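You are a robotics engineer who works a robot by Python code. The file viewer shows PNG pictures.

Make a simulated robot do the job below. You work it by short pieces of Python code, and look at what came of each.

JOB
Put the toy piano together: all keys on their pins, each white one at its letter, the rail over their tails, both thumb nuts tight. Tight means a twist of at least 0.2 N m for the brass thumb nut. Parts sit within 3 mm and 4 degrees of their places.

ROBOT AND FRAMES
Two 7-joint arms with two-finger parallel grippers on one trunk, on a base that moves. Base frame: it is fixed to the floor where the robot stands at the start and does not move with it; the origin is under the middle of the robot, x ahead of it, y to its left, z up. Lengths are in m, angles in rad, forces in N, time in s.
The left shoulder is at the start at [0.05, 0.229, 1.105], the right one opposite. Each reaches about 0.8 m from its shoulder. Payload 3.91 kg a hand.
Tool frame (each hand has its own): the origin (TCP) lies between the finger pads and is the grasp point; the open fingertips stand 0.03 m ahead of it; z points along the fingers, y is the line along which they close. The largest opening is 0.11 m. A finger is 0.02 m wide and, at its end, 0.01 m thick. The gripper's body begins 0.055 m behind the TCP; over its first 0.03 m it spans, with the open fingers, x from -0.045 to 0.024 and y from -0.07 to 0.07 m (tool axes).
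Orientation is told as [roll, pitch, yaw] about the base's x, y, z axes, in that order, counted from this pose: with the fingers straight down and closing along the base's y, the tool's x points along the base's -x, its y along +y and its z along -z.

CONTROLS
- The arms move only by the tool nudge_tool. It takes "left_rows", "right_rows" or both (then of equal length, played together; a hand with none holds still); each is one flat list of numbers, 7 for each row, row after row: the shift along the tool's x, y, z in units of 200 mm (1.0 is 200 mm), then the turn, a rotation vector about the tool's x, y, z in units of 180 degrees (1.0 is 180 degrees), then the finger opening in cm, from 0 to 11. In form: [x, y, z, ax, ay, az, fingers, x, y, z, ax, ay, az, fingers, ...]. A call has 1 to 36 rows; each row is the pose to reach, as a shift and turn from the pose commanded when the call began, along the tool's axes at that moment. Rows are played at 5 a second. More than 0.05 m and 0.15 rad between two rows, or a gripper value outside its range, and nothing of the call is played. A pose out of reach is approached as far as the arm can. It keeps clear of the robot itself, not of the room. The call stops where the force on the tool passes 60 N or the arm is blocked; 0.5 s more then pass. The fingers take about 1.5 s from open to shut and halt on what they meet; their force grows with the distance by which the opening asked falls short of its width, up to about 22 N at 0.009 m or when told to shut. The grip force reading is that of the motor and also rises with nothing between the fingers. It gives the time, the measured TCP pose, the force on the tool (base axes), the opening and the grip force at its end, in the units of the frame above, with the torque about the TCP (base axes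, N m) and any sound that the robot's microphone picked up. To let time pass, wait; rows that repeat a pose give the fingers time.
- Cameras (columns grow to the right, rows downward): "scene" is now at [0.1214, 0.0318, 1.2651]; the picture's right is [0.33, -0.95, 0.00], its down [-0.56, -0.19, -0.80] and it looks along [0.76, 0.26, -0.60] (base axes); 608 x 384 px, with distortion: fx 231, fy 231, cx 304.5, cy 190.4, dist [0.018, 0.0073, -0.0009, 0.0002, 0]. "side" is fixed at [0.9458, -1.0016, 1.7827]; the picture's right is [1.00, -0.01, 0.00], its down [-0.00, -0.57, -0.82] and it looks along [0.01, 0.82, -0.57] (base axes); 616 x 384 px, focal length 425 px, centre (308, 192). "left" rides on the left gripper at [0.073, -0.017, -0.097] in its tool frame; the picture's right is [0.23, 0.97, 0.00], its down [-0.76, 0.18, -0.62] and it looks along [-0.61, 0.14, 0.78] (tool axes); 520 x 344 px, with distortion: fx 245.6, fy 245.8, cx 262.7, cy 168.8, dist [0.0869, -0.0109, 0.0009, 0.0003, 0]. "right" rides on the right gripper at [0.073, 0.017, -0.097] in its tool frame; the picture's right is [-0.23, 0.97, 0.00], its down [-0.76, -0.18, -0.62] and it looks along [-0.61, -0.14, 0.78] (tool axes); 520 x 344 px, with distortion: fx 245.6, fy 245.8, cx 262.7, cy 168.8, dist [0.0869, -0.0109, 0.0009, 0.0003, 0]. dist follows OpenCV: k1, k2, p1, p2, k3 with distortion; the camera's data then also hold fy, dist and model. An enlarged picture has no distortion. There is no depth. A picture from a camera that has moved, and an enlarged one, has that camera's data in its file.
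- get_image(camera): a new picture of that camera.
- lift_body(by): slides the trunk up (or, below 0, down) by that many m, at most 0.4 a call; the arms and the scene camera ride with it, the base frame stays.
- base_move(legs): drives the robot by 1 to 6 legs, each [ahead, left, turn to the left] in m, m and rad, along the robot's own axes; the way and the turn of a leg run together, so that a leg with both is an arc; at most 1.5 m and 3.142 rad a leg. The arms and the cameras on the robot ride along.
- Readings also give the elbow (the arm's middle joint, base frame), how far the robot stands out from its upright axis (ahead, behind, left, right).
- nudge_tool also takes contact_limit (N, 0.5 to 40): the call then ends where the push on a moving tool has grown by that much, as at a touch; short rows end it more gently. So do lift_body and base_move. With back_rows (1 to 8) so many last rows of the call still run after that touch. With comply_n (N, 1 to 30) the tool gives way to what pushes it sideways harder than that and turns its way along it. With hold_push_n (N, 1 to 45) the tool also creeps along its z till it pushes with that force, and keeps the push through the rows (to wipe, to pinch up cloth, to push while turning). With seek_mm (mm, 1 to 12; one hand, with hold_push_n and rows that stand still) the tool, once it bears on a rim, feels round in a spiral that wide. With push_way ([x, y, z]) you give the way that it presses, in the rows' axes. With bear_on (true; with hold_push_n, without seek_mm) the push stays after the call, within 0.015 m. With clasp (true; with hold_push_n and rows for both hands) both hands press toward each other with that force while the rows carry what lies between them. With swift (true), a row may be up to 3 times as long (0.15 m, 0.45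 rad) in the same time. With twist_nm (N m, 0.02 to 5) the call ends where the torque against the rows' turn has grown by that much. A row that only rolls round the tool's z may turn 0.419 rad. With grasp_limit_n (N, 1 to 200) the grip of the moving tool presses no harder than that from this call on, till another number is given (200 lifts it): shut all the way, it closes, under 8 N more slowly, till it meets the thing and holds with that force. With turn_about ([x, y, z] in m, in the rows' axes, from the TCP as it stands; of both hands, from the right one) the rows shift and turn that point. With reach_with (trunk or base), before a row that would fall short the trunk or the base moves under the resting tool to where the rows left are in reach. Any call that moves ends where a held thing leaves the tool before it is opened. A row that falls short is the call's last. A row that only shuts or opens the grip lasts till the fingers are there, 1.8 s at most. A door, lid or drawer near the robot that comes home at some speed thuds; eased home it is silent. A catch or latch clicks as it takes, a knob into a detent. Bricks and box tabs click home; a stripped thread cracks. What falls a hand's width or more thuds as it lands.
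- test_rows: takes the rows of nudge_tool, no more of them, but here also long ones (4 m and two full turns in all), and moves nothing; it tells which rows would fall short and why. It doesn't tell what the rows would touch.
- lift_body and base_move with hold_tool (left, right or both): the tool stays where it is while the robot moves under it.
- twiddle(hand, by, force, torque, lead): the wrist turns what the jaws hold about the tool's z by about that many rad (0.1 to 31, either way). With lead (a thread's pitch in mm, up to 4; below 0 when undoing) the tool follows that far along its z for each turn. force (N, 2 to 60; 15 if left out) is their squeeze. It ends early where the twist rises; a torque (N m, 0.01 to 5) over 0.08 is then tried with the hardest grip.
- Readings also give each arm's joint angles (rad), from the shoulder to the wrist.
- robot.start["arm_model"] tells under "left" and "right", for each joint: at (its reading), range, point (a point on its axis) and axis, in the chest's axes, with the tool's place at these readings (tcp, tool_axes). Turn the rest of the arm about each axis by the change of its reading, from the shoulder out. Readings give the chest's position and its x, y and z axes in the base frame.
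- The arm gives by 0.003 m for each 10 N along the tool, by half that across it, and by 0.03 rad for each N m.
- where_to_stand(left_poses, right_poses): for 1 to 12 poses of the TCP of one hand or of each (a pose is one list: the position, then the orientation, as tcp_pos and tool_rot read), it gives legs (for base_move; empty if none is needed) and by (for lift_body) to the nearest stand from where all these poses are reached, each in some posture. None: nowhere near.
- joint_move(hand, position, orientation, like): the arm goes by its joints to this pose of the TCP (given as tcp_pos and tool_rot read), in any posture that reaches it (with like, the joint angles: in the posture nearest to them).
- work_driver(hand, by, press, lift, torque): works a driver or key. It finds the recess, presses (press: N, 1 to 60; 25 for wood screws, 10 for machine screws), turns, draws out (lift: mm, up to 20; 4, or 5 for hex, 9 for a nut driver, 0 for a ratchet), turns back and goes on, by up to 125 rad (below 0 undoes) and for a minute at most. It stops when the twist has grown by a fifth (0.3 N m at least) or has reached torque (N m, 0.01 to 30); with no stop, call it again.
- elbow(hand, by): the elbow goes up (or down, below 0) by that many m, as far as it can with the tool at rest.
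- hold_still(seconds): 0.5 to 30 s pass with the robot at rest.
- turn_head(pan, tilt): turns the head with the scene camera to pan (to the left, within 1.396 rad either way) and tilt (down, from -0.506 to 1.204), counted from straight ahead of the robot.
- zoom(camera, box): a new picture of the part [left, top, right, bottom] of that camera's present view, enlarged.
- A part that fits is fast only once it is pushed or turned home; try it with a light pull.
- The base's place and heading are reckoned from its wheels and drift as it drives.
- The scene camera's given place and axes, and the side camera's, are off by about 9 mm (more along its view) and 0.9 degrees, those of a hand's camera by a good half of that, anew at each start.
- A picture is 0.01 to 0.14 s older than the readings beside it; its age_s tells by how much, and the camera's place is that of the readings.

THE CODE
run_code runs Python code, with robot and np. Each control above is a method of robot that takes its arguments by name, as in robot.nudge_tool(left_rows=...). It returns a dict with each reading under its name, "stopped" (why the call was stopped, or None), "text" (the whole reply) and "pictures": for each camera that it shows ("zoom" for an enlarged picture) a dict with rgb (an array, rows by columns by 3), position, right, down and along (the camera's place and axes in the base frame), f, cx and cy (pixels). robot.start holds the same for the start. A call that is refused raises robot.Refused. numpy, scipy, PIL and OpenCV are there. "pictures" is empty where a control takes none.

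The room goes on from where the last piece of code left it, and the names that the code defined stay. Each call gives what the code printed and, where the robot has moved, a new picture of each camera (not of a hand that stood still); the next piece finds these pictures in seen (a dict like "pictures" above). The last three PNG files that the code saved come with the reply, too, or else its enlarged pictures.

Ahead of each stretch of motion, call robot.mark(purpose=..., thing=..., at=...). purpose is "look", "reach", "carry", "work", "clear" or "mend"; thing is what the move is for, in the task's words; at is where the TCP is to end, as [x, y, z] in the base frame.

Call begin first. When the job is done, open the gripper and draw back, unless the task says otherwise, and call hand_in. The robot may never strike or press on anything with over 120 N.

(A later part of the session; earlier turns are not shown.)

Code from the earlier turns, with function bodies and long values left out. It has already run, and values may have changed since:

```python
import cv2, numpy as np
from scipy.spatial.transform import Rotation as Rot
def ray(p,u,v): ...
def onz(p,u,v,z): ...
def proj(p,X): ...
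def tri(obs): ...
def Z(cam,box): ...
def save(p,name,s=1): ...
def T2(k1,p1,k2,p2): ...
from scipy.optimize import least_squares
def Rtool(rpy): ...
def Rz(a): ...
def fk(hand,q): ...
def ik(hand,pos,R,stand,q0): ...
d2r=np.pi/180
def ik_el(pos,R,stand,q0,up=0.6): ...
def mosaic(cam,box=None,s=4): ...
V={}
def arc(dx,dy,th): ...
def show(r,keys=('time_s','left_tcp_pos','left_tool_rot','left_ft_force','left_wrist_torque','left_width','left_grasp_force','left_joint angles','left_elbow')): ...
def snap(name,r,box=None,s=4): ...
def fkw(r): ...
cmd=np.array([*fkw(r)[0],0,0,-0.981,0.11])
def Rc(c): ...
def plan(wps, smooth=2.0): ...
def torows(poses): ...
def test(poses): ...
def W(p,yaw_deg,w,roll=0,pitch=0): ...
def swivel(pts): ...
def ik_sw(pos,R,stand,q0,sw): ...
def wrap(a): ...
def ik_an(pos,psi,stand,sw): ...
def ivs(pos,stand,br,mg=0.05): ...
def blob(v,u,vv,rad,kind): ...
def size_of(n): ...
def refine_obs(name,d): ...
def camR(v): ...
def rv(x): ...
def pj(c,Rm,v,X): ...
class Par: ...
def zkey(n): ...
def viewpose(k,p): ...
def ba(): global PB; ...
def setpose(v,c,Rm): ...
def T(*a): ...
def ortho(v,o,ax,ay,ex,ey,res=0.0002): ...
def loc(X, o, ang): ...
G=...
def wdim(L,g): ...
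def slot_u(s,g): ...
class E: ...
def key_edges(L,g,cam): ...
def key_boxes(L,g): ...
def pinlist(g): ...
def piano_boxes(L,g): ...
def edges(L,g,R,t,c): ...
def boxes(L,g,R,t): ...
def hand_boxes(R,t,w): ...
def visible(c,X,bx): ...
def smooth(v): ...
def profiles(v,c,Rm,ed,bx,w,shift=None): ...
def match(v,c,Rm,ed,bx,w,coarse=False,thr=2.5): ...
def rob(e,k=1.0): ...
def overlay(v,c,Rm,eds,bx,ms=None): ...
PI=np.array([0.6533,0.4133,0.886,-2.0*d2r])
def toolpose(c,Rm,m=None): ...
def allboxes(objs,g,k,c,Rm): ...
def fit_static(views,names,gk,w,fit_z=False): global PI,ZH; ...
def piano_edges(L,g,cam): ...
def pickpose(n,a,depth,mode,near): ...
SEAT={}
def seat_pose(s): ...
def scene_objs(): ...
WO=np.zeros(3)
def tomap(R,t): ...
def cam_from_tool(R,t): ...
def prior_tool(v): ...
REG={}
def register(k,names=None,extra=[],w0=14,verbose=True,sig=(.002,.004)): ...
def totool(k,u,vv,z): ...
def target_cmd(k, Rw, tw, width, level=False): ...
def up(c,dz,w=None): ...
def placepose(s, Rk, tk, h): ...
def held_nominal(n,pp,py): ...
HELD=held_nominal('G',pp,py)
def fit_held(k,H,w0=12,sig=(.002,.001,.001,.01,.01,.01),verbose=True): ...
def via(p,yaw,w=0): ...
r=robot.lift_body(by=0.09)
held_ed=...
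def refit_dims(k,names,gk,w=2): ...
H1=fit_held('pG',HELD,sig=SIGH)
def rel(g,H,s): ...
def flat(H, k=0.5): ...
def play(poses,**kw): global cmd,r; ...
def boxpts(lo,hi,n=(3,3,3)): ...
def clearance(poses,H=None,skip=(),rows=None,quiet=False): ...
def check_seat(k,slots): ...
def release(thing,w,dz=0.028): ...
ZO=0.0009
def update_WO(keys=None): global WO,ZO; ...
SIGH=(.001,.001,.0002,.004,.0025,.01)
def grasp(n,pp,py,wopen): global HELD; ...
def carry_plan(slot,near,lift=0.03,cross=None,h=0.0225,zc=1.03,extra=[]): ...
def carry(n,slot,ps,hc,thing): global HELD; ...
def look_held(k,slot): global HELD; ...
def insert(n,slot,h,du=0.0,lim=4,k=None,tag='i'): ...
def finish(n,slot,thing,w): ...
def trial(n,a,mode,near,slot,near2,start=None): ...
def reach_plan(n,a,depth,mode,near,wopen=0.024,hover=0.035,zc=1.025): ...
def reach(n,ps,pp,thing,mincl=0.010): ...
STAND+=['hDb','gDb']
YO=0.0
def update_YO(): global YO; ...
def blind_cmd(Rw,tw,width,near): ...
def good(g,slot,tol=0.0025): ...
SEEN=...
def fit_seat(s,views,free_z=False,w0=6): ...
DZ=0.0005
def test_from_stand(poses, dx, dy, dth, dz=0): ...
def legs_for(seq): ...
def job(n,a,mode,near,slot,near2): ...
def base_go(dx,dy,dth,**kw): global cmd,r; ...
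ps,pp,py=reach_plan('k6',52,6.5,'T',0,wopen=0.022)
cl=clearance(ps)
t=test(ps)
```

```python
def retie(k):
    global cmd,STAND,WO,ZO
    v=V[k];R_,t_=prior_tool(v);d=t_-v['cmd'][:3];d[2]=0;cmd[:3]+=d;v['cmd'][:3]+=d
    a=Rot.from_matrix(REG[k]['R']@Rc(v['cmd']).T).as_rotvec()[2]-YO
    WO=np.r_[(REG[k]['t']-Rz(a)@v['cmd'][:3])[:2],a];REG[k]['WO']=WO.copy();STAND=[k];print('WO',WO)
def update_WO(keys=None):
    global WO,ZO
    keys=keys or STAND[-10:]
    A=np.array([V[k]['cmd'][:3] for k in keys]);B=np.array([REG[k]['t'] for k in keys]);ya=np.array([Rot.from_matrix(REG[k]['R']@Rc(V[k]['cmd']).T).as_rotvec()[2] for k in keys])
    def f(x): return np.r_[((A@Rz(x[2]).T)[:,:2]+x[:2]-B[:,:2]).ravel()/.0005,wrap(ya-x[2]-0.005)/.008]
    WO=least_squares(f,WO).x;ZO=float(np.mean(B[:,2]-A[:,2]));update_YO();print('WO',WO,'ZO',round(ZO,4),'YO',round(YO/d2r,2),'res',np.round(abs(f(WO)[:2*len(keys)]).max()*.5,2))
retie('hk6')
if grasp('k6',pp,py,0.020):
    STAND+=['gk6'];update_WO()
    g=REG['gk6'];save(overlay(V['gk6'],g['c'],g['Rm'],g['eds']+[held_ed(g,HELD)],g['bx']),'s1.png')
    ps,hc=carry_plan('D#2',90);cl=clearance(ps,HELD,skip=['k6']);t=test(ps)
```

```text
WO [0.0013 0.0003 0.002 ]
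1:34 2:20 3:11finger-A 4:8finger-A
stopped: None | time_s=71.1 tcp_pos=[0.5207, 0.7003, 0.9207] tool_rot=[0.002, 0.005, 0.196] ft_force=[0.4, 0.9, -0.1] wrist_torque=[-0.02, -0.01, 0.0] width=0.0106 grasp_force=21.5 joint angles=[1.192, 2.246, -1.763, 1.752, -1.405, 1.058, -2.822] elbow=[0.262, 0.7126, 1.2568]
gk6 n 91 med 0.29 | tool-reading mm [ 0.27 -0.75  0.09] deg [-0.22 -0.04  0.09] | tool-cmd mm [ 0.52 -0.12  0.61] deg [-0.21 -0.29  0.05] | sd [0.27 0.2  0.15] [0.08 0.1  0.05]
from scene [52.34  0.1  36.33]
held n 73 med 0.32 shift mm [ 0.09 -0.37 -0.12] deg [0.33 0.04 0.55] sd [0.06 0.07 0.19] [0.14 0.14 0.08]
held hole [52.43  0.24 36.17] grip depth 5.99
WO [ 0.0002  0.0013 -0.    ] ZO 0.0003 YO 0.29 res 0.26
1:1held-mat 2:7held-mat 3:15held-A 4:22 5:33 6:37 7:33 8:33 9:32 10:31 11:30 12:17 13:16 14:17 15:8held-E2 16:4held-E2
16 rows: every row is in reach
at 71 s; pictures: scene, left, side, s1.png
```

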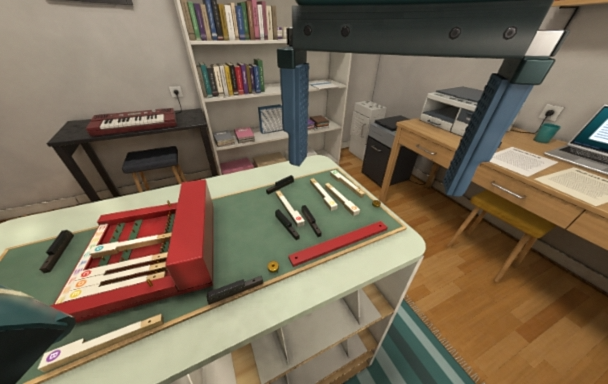

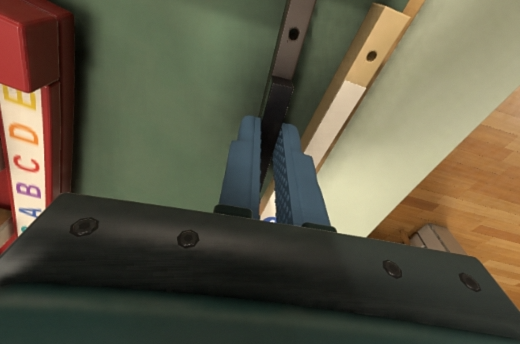

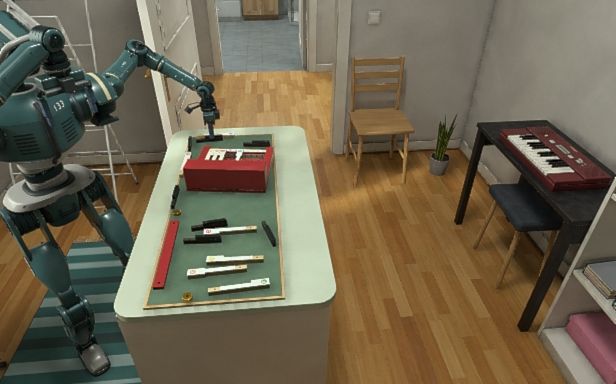

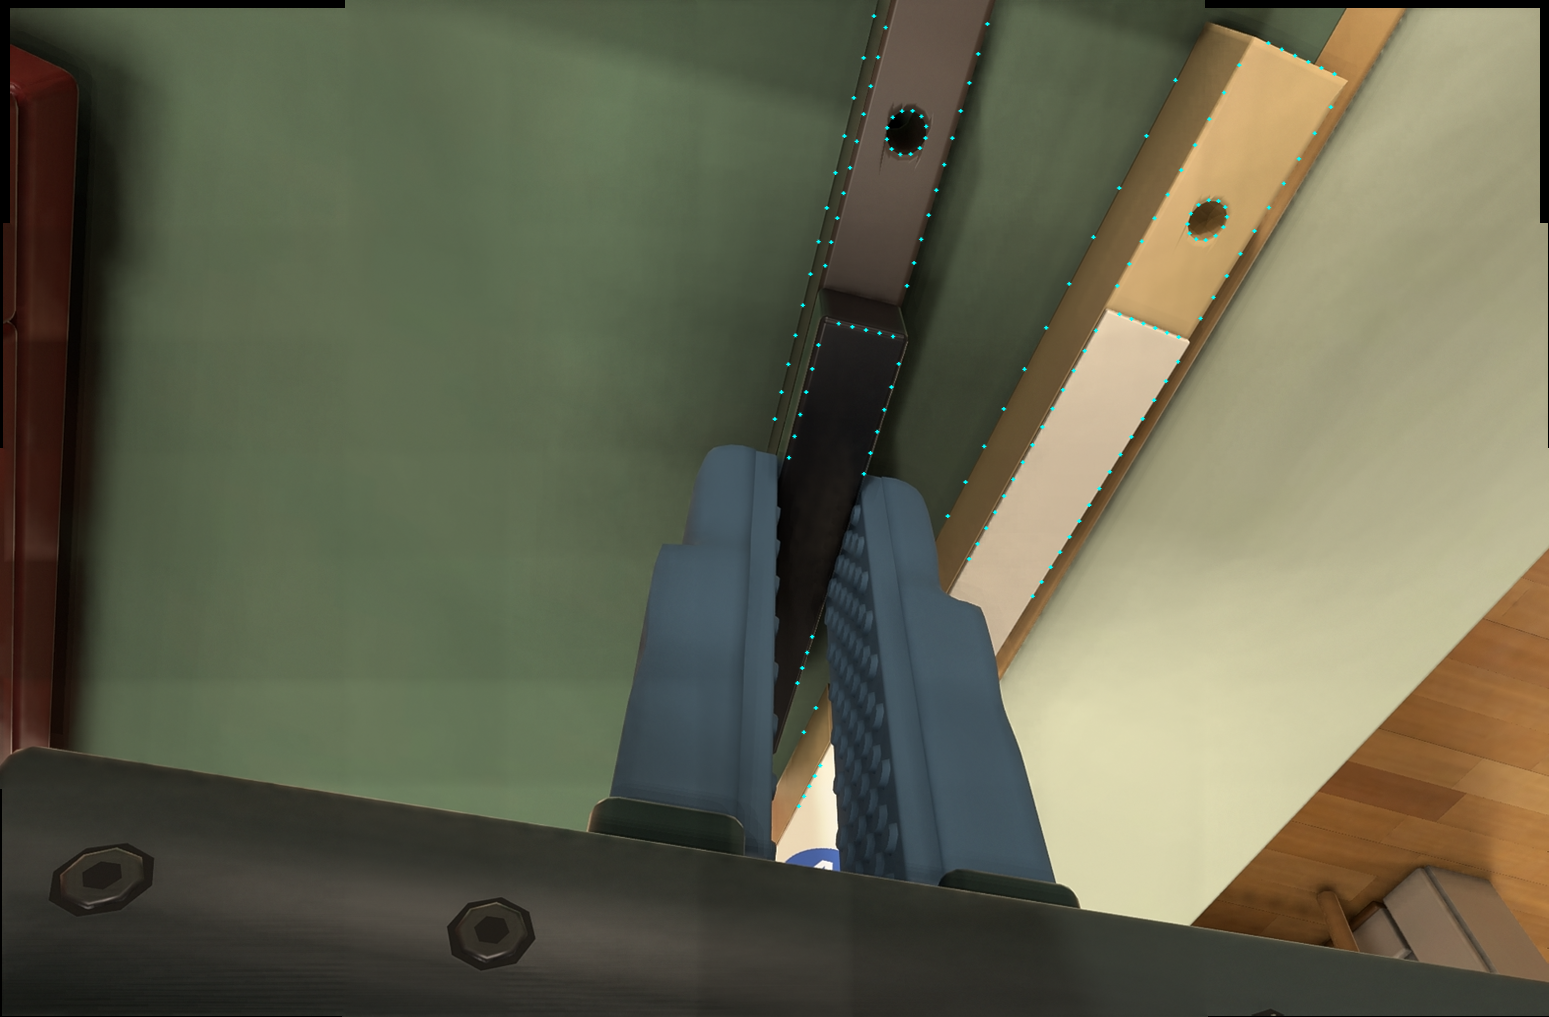

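```python
def hdesc(H):
    L,R,t=H;Rn=np.array([[0,-1.,0],[-1,0,0],[0,0,-1]]) if t[0]>0 else np.array([[0,1.,0],[1,0,0],[0,0,-1]])
    return 'y at tcp %.2f'%((t+R@[0,abs(t[0]),0])[1]*1000),np.round(t*1000,2),np.round(Rot.from_matrix(R@Rn.T).as_rotvec()/d2r,2)
print(hdesc(H1),hdesc(HELD))
for btw in (10.6,11.0,11.3,11.5):
    G['btw']=btw;print(btw,hdesc(fit_held('gk6',HELD,sig=SIGH)))
im=V['gk6']['rgb'][0:480,740:1020].astype(np.float32);save((255*(im/255)**0.55).astype(np.uint8),'s1.png',3)
```

```text
('y at tcp -0.05', array([55.03, -0.04, 23.8 ]), array([0.09, 0.42, 0.01])) ('y at tcp -0.04', array([52.43,  0.24, 36.17]), array([ 0.16, -0.18,  0.31]))
held n 71 med 0.2 shift mm [ 0.02 -0.01 -0.08] deg [0.11 0.03 0.02] sd [0.06 0.06 0.19] [0.13 0.14 0.08]
10.6 ('y at tcp -0.06', array([52.45,  0.24, 36.07]), array([ 0.27, -0.15,  0.32]))
held n 71 med 0.32 shift mm [ 0.02 -0.08 -0.06] deg [0.05 0.03 0.09] sd [0.06 0.07 0.19] [0.14 0.14 0.08]
11.0 ('y at tcp -0.12', array([52.44,  0.24, 36.09]), array([ 0.21, -0.15,  0.39]))
held n 68 med 0.32 shift mm [ 0.02 -0.09 -0.08] deg [0.02 0.03 0.1 ] sd [0.06 0.07 0.19] [0.14 0.14 0.08]
11.3 ('y at tcp -0.14', array([52.45,  0.23, 36.07]), array([ 0.18, -0.14,  0.4 ]))
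held n 68 med 0.25 shift mm [ 0.02 -0.14 -0.06] deg [-0.04  0.03  0.15] sd [0.06 0.07 0.19] [0.13 0.14 0.08]
11.5 ('y at tcp -0.18', array([52.44,  0.23, 36.08]), array([ 0.12, -0.14,  0.45]))
at 71 s; pictures: s1.png
```

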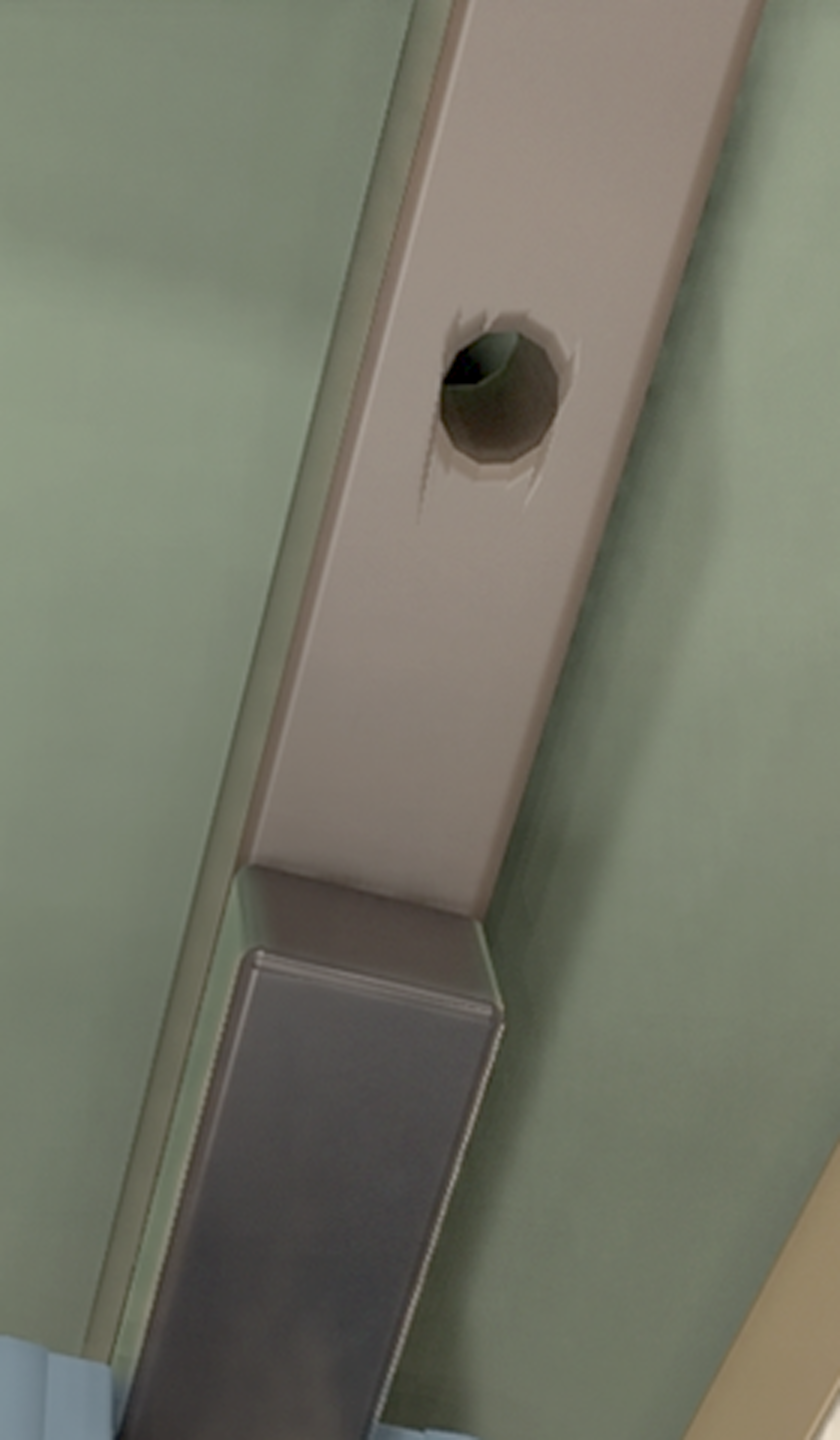

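```python
G['btw']=10.6
def look_held(k,slot):
    global HELD
    v=snap(k,r,[60,0,460,260],4)
    HELD=fit_held(k,HELD,sig=SIGH);g=register(k,names=['P']+(list(SEAT) if USE_SEATS else []),extra=[HELD]);rel(g,HELD,slot);print(hdesc(HELD))
    save(overlay(v,g['c'],g['Rm'],g['eds']+[held_ed(g,HELD)],g['bx']),'s1.png');return g
USE_SEATS=False
g=carry('k6','D#2',ps,hc,'black key')
for s in ('E2','D2','C2'): fit_seat(s,['pk6'])
```

```text
stopped: None | time_s=74.8 tcp_pos=[0.5575, 0.4678, 0.9626] tool_rot=[-0.002, 0.004, 1.543] ft_force=[-0.2, 0.3, -0.9] wrist_torque=[-0.01, 0.0, 0.04] width=0.0106 grasp_force=22.7 joint angles=[0.929, 1.897, -1.227, 2.098, -1.536, 1.236, -0.684] elbow=[0.3717, 0.6803, 1.2486]
held n 75 med 0.3 shift mm [-0.01  0.02 -0.12] deg [ 0.07  0.05 -0.06] sd [0.07 0.06 0.19] [0.14 0.14 0.08]
pk6 n 122 med 0.23 | tool-reading mm [ 0.22 -0.13 -0.28] deg [-0.19  0.03  0.18] | tool-cmd mm [1.05 0.7  1.78] deg [-0.2  -0.21  0.52] | sd [0.16 0.16 0.2 ] [0.06 0.05 0.02]
key vs seat: hole mm [ 1.41  0.62 24.33] front pin [ 0.99  0.62 23.98] deg [-0.24 -0.28  0.29]
('y at tcp -0.02', array([52.42,  0.2 , 36.01]), array([ 0.23, -0.13,  0.24]))
E2 n 48 med 0.21 hole u,v [-0.68 -0.02] front u -0.56
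D2 n 56 med 0.69 hole u,v [-0.43  0.39] front u -0.26
C2 n 98 med 0.12 hole u,v [0.46 0.55] front u -0.15
at 75 s; pictures: scene, left, side, s1.png
```

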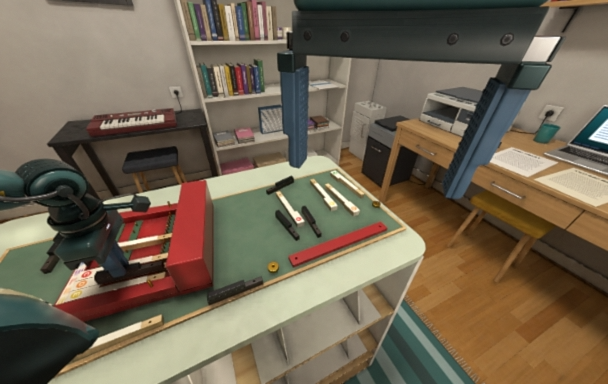

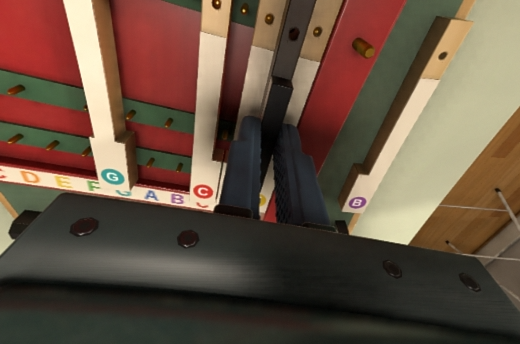

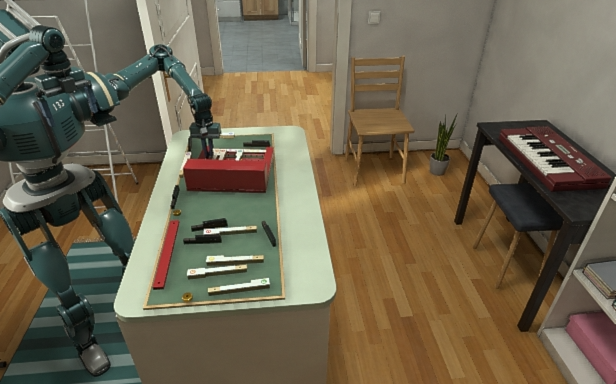

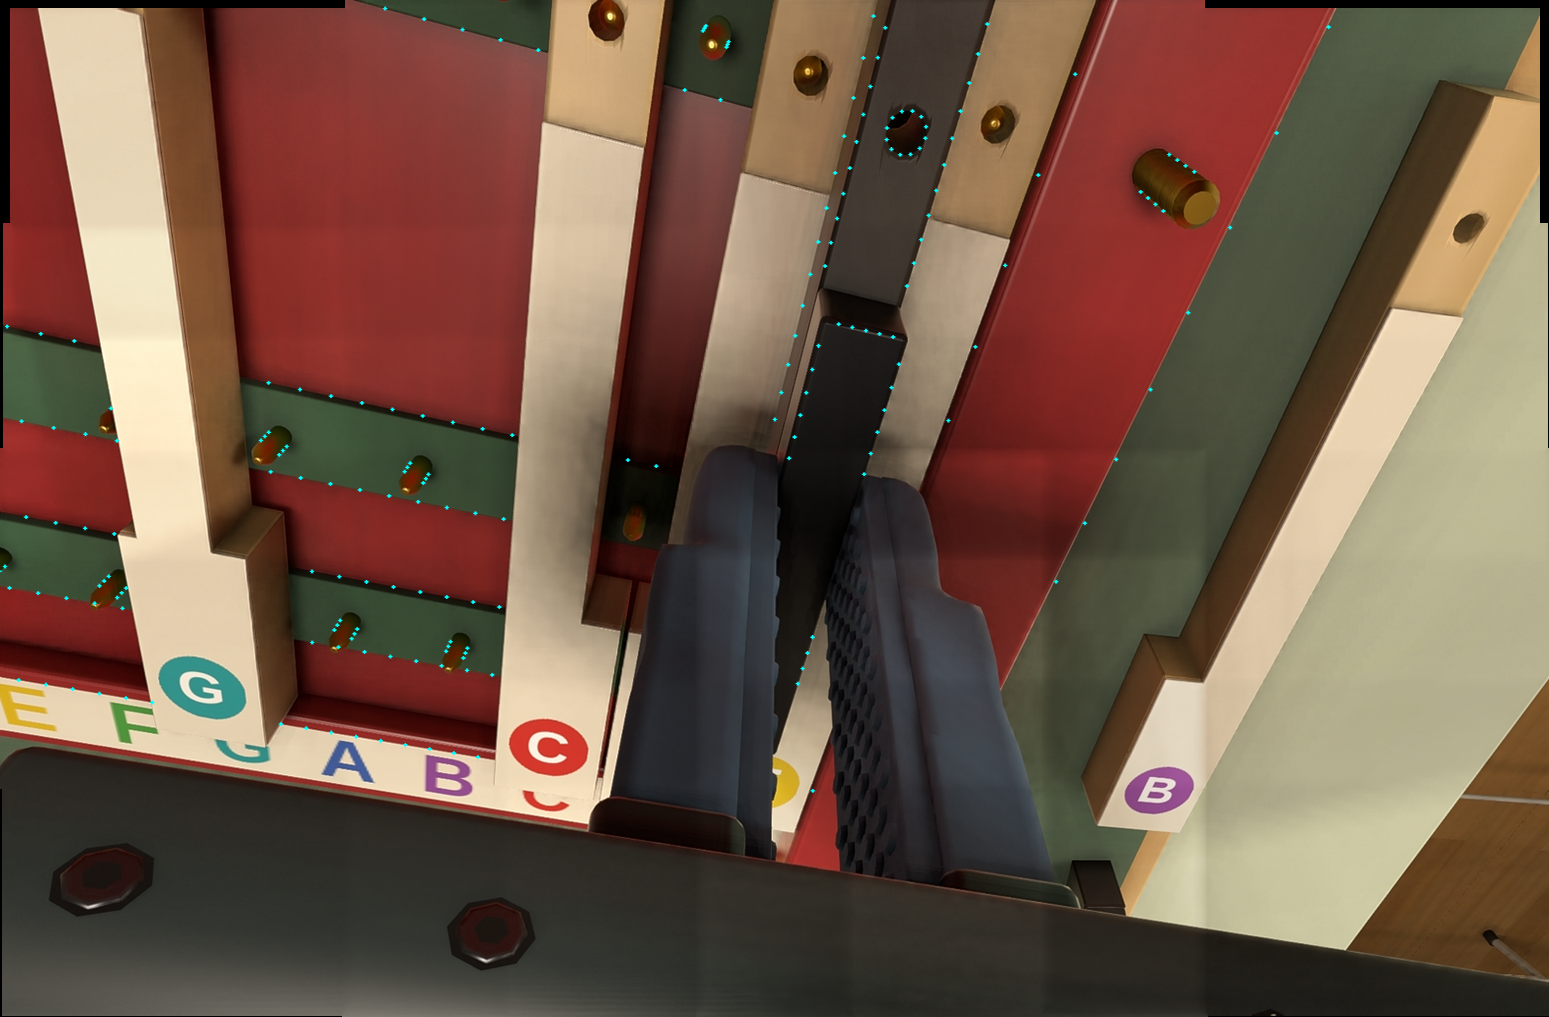

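```python
def insert(n,slot,h,du=0.0,dv=0.0,lim=4,k=None,tag='i'):
    k=k or 'p'+n
    Rw,tw=placepose(slot,HELD[1],HELD[2],h);tw=tw+Rz(PI[3])@[du,dv,0]
    sc=target_cmd(k,Rw,tw,0);top=cmd[2]-sc[2]
    hs=[top-0.0008]+list(np.linspace(top-0.0008,0,max(2,int(np.ceil(top/0.004))+1))[1:]) if top>0.002 else [0]
    play(np.array([up(sc,x) for x in hs]),contact_limit=lim)
    return look_held(tag+n,slot)
g=insert('k6','D#2',0.001,du=-0.0002,dv=-0.0002)
```

```text
stopped: None | time_s=76.5 tcp_pos=[0.5579, 0.4664, 0.9403] tool_rot=[0.006, 0.001, 1.534] ft_force=[1.2, -0.1, 0.3] wrist_torque=[0.02, -0.01, 0.04] width=0.0106 grasp_force=21.8 joint angles=[0.944, 1.861, -1.311, 2.082, -1.585, 1.19, -0.675] elbow=[0.3779, 0.6775, 1.2408]
held n 42 med 0.28 shift mm [ 0.03  0.95 -0.04] deg [ 0.09  0.02 -0.15] sd [0.11 0.1  0.19] [0.18 0.14 0.12]
ik6 n 97 med 0.27 | tool-reading mm [-0.37 -0.34  0.33] deg [-0.15  0.12  0.23] | tool-cmd mm [1.01 0.55 1.94] deg [-0.25  0.05  0.39] | sd [0.2  0.14 0.14] [0.06 0.07 0.02]
key vs seat: hole mm [-1.34 -0.42  1.29] front pin [-1.36 -0.42  1.17] deg [-0.08  0.17  0.02]
('y at tcp 0.93', array([52.45,  1.02, 35.95]), array([ 0.32, -0.11,  0.09]))
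at 77 s; pictures: scene, left, side, s1.png
```

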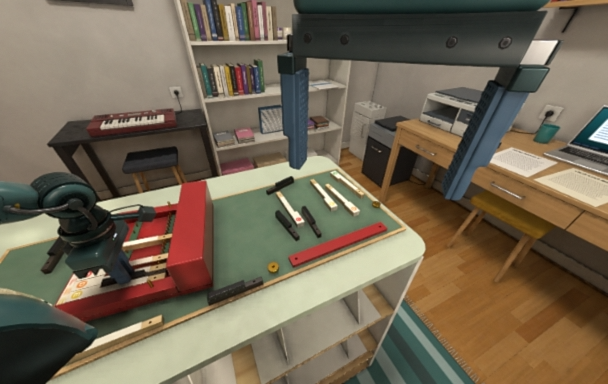

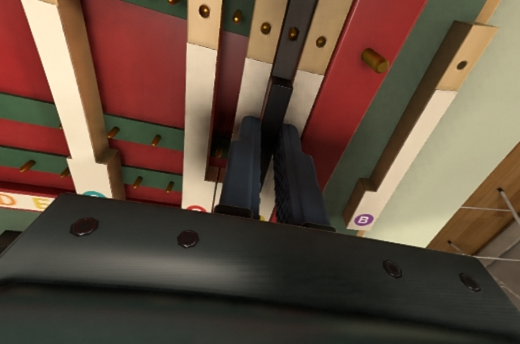

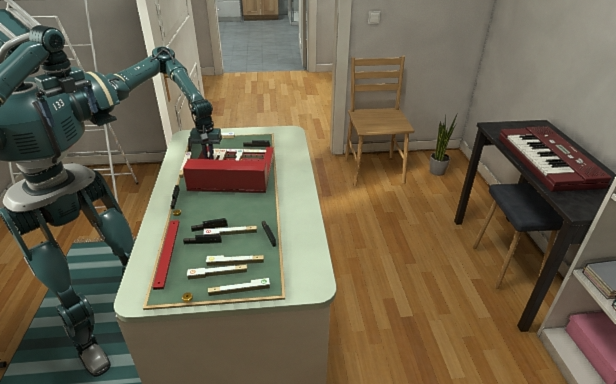

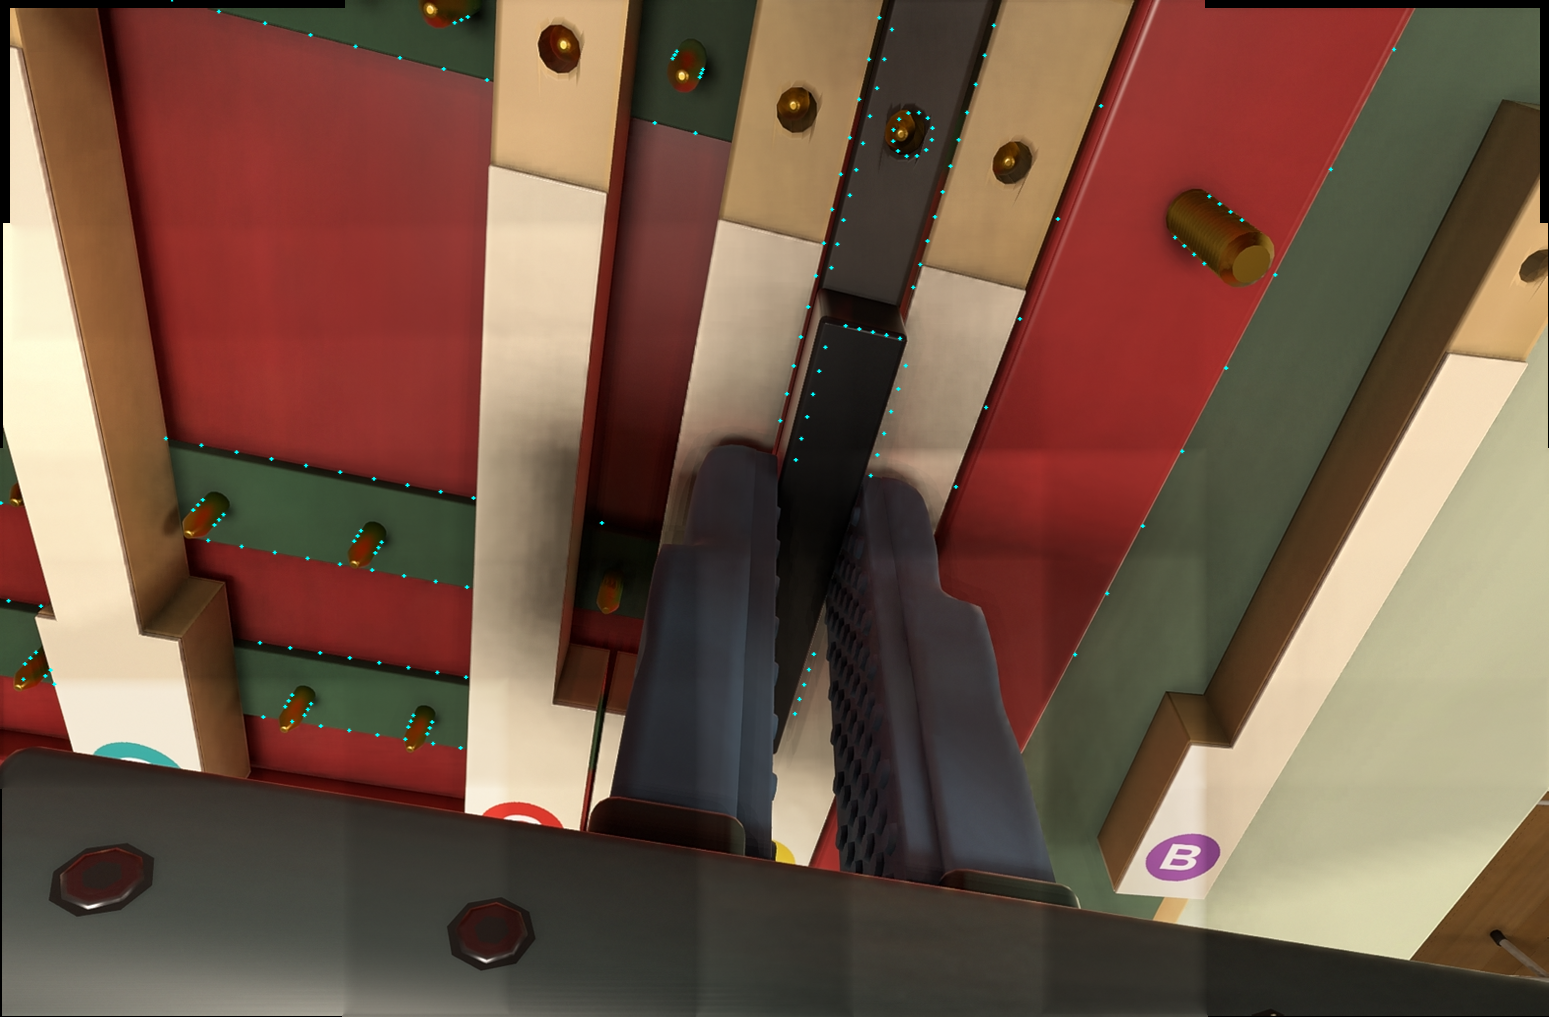

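```python
def look_held(k,slot):
    global HELD
    v=snap(k,r,[60,0,460,260],4)
    H=fit_held(k,HELD,sig=SIGH,w0=3 if HELD[0]=='k' else 12)
    if k[0]=='p': HELD=H
    g=register(k,names=['P']+(list(SEAT) if USE_SEATS else []),extra=[HELD]);rel(g,HELD,slot);print(hdesc(H))
    save(overlay(v,g['c'],g['Rm'],g['eds']+[held_ed(g,HELD)],g['bx']),'s1.png');return g
def seat0(s):
    R,t=seat_pose(s);return R,t+[0,0,DZ]
def finish(n,slot,thing,w,dz=0.028):
    release(thing,w,dz);SEAT[slot]=seat0(slot)
    v=snap('r'+n,r,[60,0,460,260],4);g=register('r'+n,names=['P']+([s for s in SEAT if s!=slot and '#' not in s] if USE_SEATS else []));fit_seat(slot,['r'+n],True,w0=5);fit_seat(slot,['r'+n],w0=5);save(v,'s3.png')
STAND+=['pk6'];finish('k6','D#2','black key',0.016);STAND+=['rk6'];update_WO()
ps,pp,py=reach_plan('B',55,4.5,'T',90)
if reach('B',ps,pp,'white key B'):
    if grasp('B',pp,py,0.022):
        STAND+=['hB'];update_WO()
        ps,hc=carry_plan('B1',90);cl=clearance(ps,HELD,skip=['B']);t=test(ps)
```

```text
stopped: None | time_s=78.0 tcp_pos=[0.557, 0.4664, 0.9669] tool_rot=[0.005, 0.0, 1.533] ft_force=[0.7, -0.7, 0.5] wrist_torque=[-0.01, 0.0, -0.04] width=0.0156 grasp_force=0.0 joint angles=[0.969, 1.894, -1.246, 2.101, -1.534, 1.265, -0.691] elbow=[0.3674, 0.683, 1.2472]
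rk6 n 113 med 0.18 | tool-reading mm [-0.21  0.22 -0.31] deg [-0.15  0.05  0.26] | tool-cmd mm [0.27 0.92 0.89] deg [-0.2  -0.09  0.36] | sd [0.16 0.19 0.24] [0.07 0.05 0.02]
D#2 n 58 med 0.54 hole u,v [ 0.52 -0.24] front u 0.29 z hole 2.22 z front 6.49 sd 0.59
D#2 n 52 med 0.63 hole u,v [ 0.33 -0.15] front u -0.59
WO [0.0022 0.0001 0.0029] ZO 0.0008 YO 0.2 res 0.46
1:22 2:25 3:30 4:38 5:34 6:32 7:30
7 rows: every row is in reach
stopped: None | time_s=79.7 tcp_pos=[0.4488, 0.4701, 0.9462] tool_rot=[-0.002, 0.0, 1.644] ft_force=[0.2, 0.2, 0.3] wrist_torque=[-0.01, -0.04, -0.01] width=0.0234 grasp_force=0.1 joint angles=[0.934, 2.115, -1.429, 2.48, -1.71, 1.066, -0.387] elbow=[0.314, 0.6943, 1.2834]
hB n 123 med 0.12 | tool-reading mm [-0.77 -0.22 -0.56] deg [-0.05  0.11 -0.17] | tool-cmd mm [-0.9  -0.53  0.73] deg [ 0.04 -0.06  0.15] | sd [0.33 0.37 0.23] [0.14 0.12 0.02]
1:31 2:26 3:16 4:13finger-mat
stopped: None | time_s=81.3 tcp_pos=[0.4508, 0.4707, 0.9116] tool_rot=[-0.002, 0.0, 1.644] ft_force=[0.1, -0.3, -0.3] wrist_torque=[-0.01, -0.01, 0.0] width=0.0129 grasp_force=22.1 joint angles=[0.888, 2.033, -1.524, 2.435, -1.841, 0.979, -0.323] elbow=[0.337, 0.6874, 1.2708]
gB n 15 med 0.11 | tool-reading mm [-1.84  0.04  0.07] deg [-0.    0.03  0.02] | tool-cmd mm [-0.94  0.05  0.97] deg [ 0.12 -0.23  0.15] | sd [0.27 1.   0.37] [0.11 0.11 0.08]
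from scene [55.62  0.07 26.72]
held n 70 med 0.17 shift mm [-0.66 -0.09 -0.11] deg [-0.07  0.05 -0.1 ] sd [0.05 0.04 0.17] [0.2  0.14 0.05]
held hole [54.96 -0.12 26.56] grip depth 4.37
WO [0.0017 0.0003 0.0023] ZO 0.0008 YO 0.22 res 0.67
1:0held-mat 2:6held-mat 3:20 4:26 5:13held-stud 6:8held-stud 7:15held-stud 8:18 9:17 10:8held-C2 11:4held-C2
11 rows: every row is in reach
at 81 s; pictures: scene, left, side, s3.png, s2.png, s1.png
```

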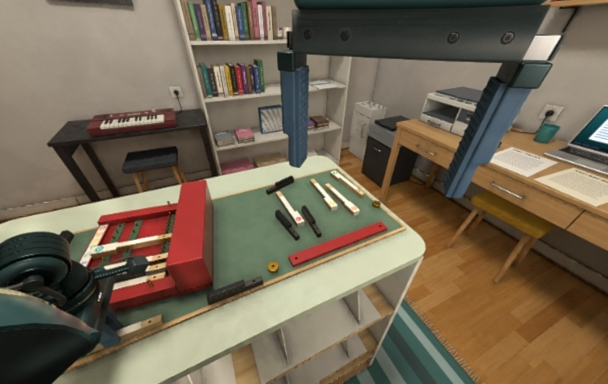

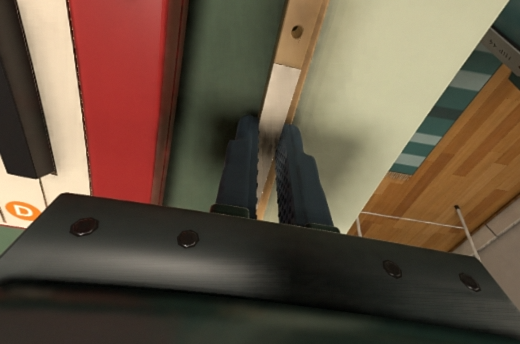

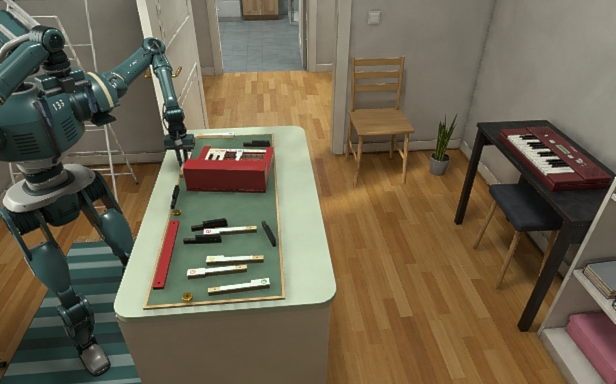

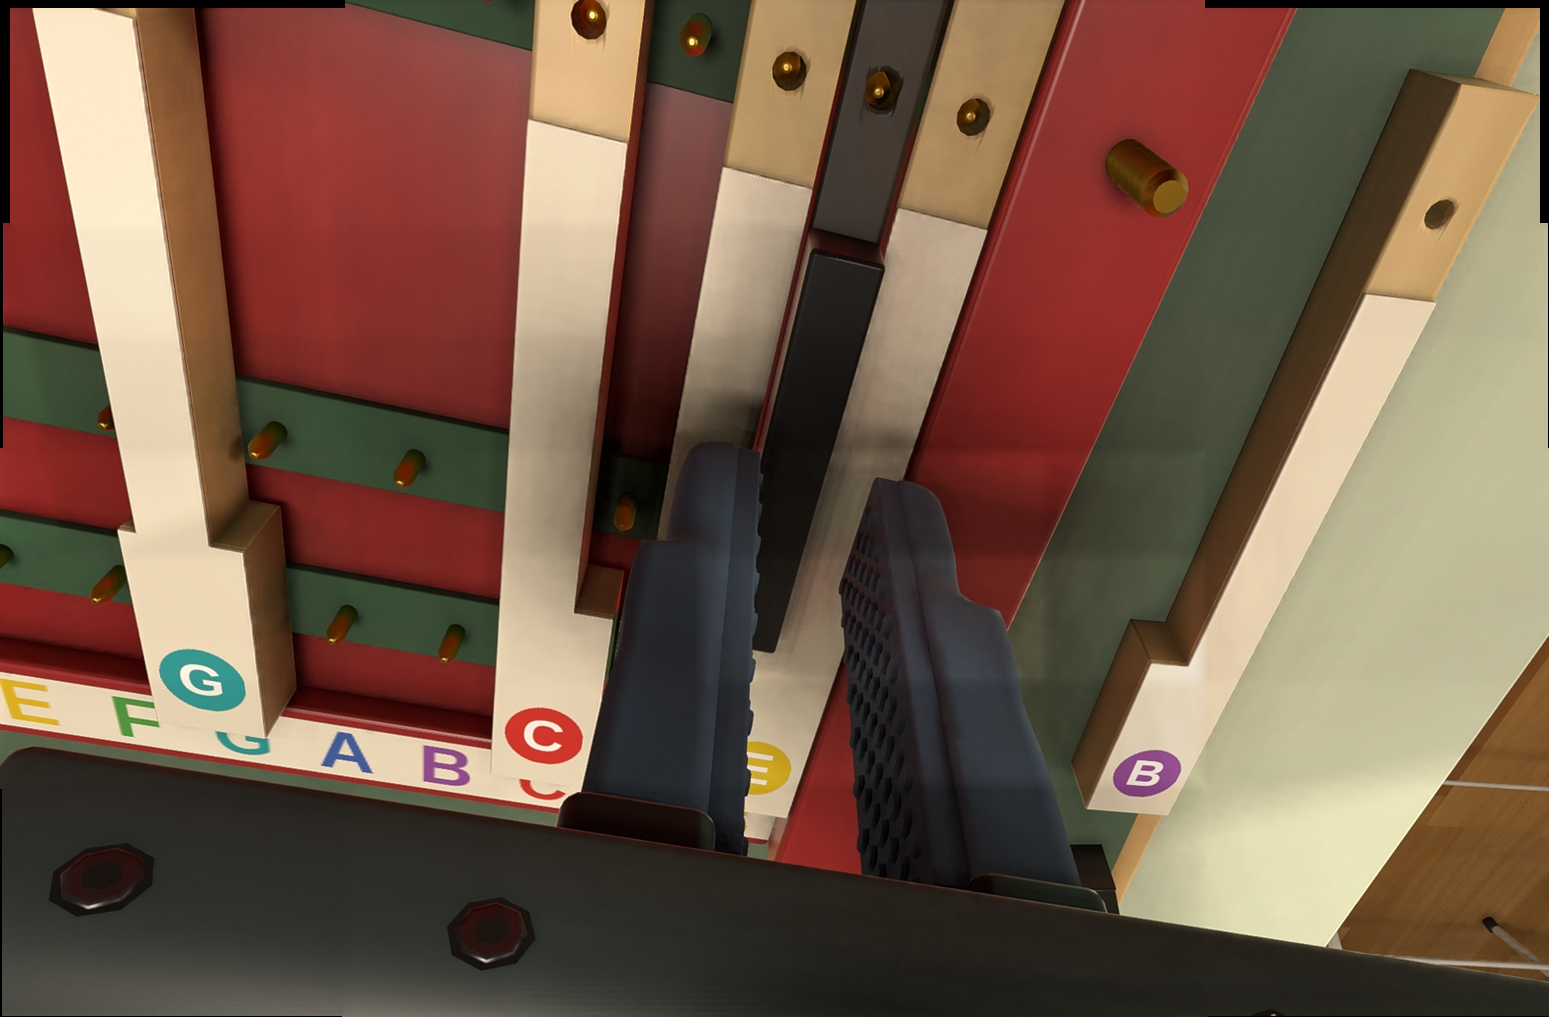

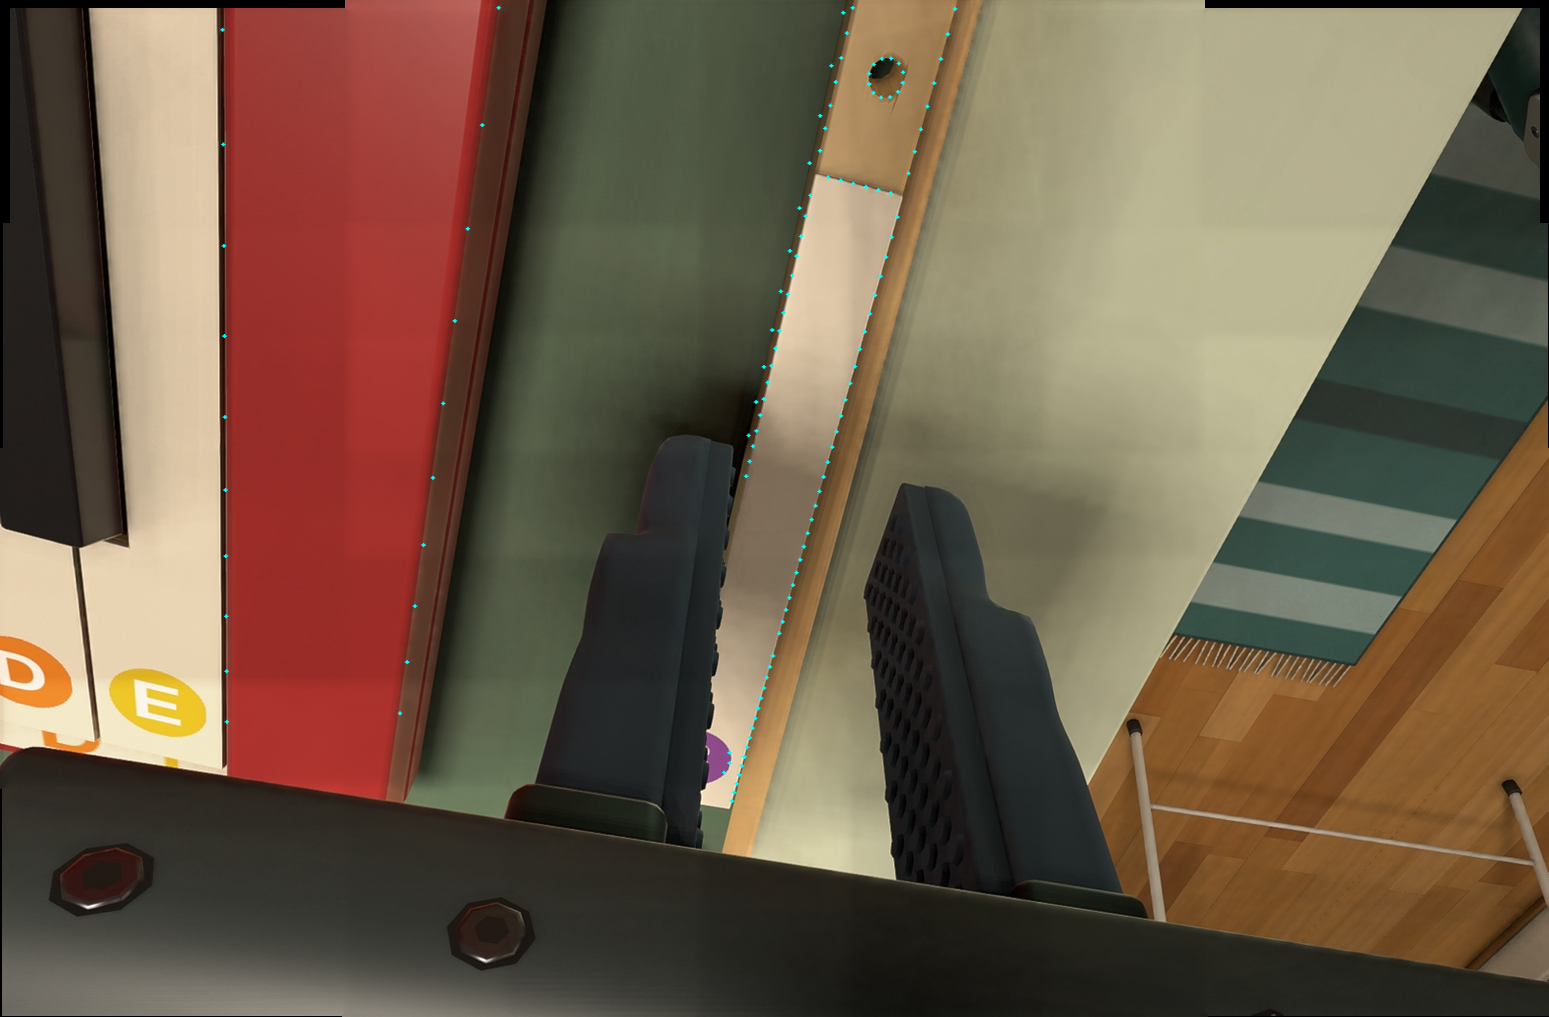

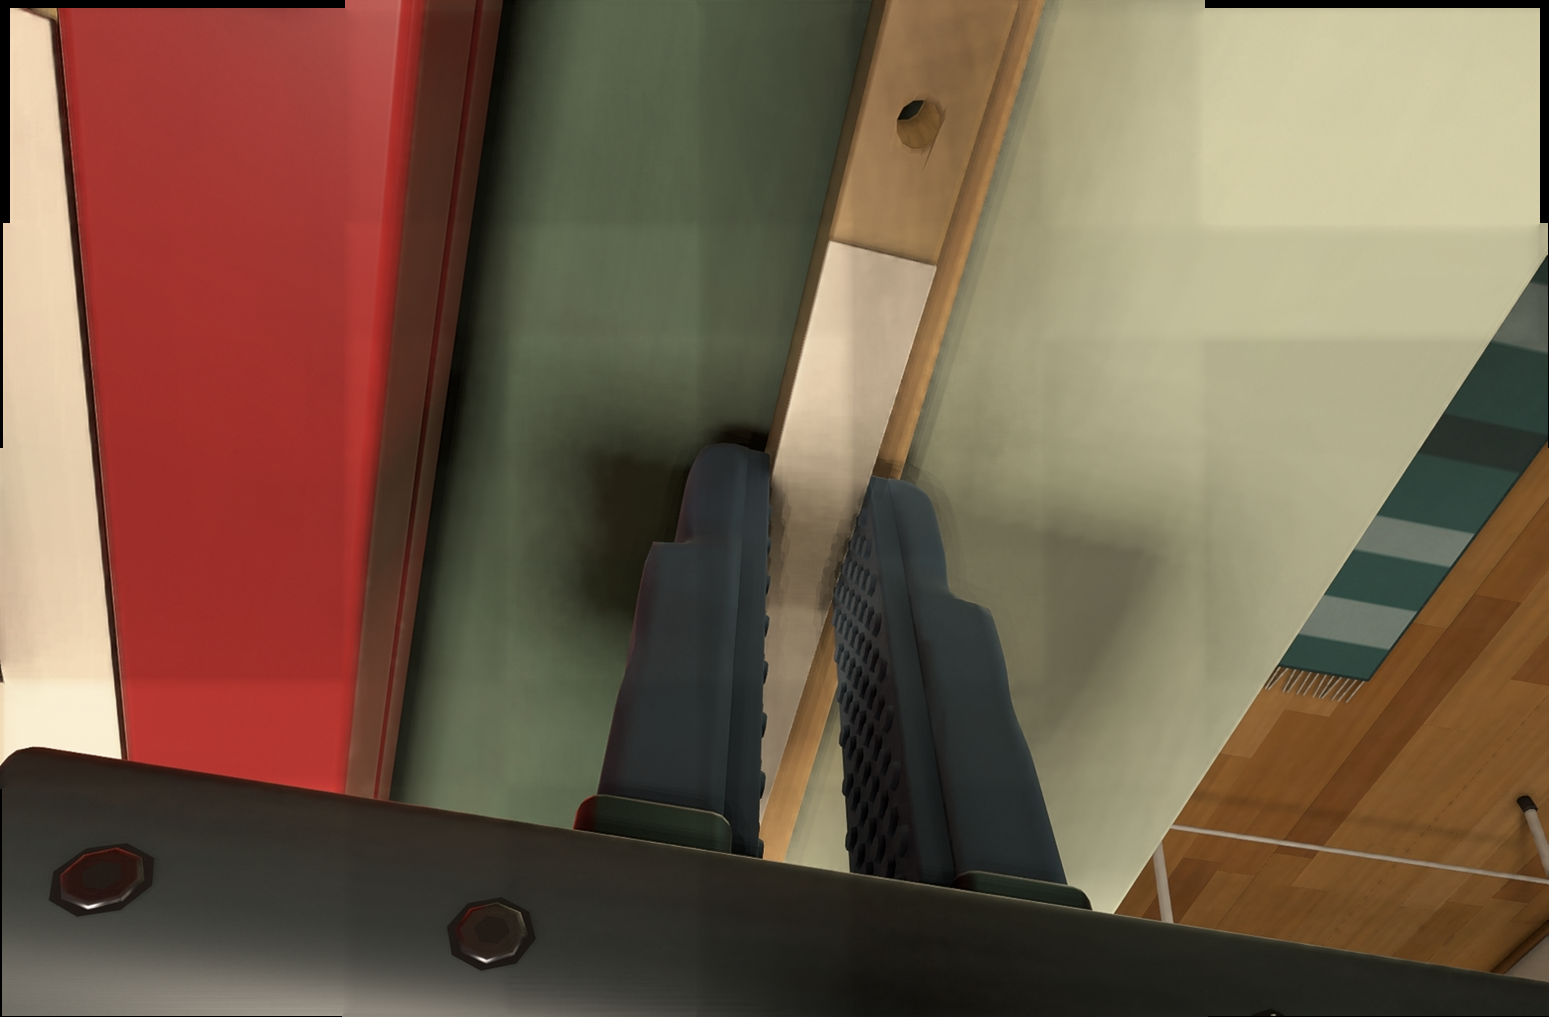

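```python
SEAT['D#2']=seat0('D#2')
def seat_overlay(v,c,Rm,bx,slots): return overlay(v,c,Rm,[[a[~np.isin(e[4],['bot','vert'])] for a in e] for e in [edges('k' if '#' in s else s[0],G,*SEAT[s],c) for s in slots]],bx)
g=REG['hB'];a=seat_overlay(V['hB'],g['c'],g['Rm'],g['bx'],['D#2','E2','D2'])[:800,:400]
g=REG['rk6'];b=seat_overlay(V['rk6'],g['c'],g['Rm'],g['bx'],['D#2'])[:800,650:1050]
save(np.hstack([a,b]),'s1.png',1.5)
def carry_plan(slot,near,lift=0.03,cross=None,h=0.0225,zc=1.03,extra=[],high=0.03):
    Rw,tw=placepose(slot,HELD[1],HELD[2],h);hc=blind_cmd(Rw,tw,0,near);c=cmd
    wps=[(up(c,lift),0.02)]+extra
    if cross is None: cross=c[1]<0.3
    if cross:
        f=np.clip((0.13-c[1])/(hc[1]-c[1]),0.1,0.5);m=c+(hc-c)*f;m[2]=zc+0.005;m[3:5]=0
        e=hc.copy();e[2]=zc;e[1]+=0.004
        wps+=[(m,0.04),(e,0.04),(hc,0.025)]
    else:
        m=c+(hc-c)*.2;m[2]=hc[2]+high;e=up(hc,high-0.005);wps+=[(m,0.03),(e,0.04),(hc,0.02)]
    return plan(wps,2.5),hc
ps,hc=carry_plan('B1',90,high=0.042);cl=clearance(ps,HELD,skip=['B']);t=test(ps)
```

```text
1:0held-mat 2:6held-mat 3:20 4:30 5:24 6:19 7:21 8:28 9:28 10:18 11:8held-C2 12:4held-C2
12 rows: every row is in reach
at 81 s; pictures: scene, side, s1.png
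```

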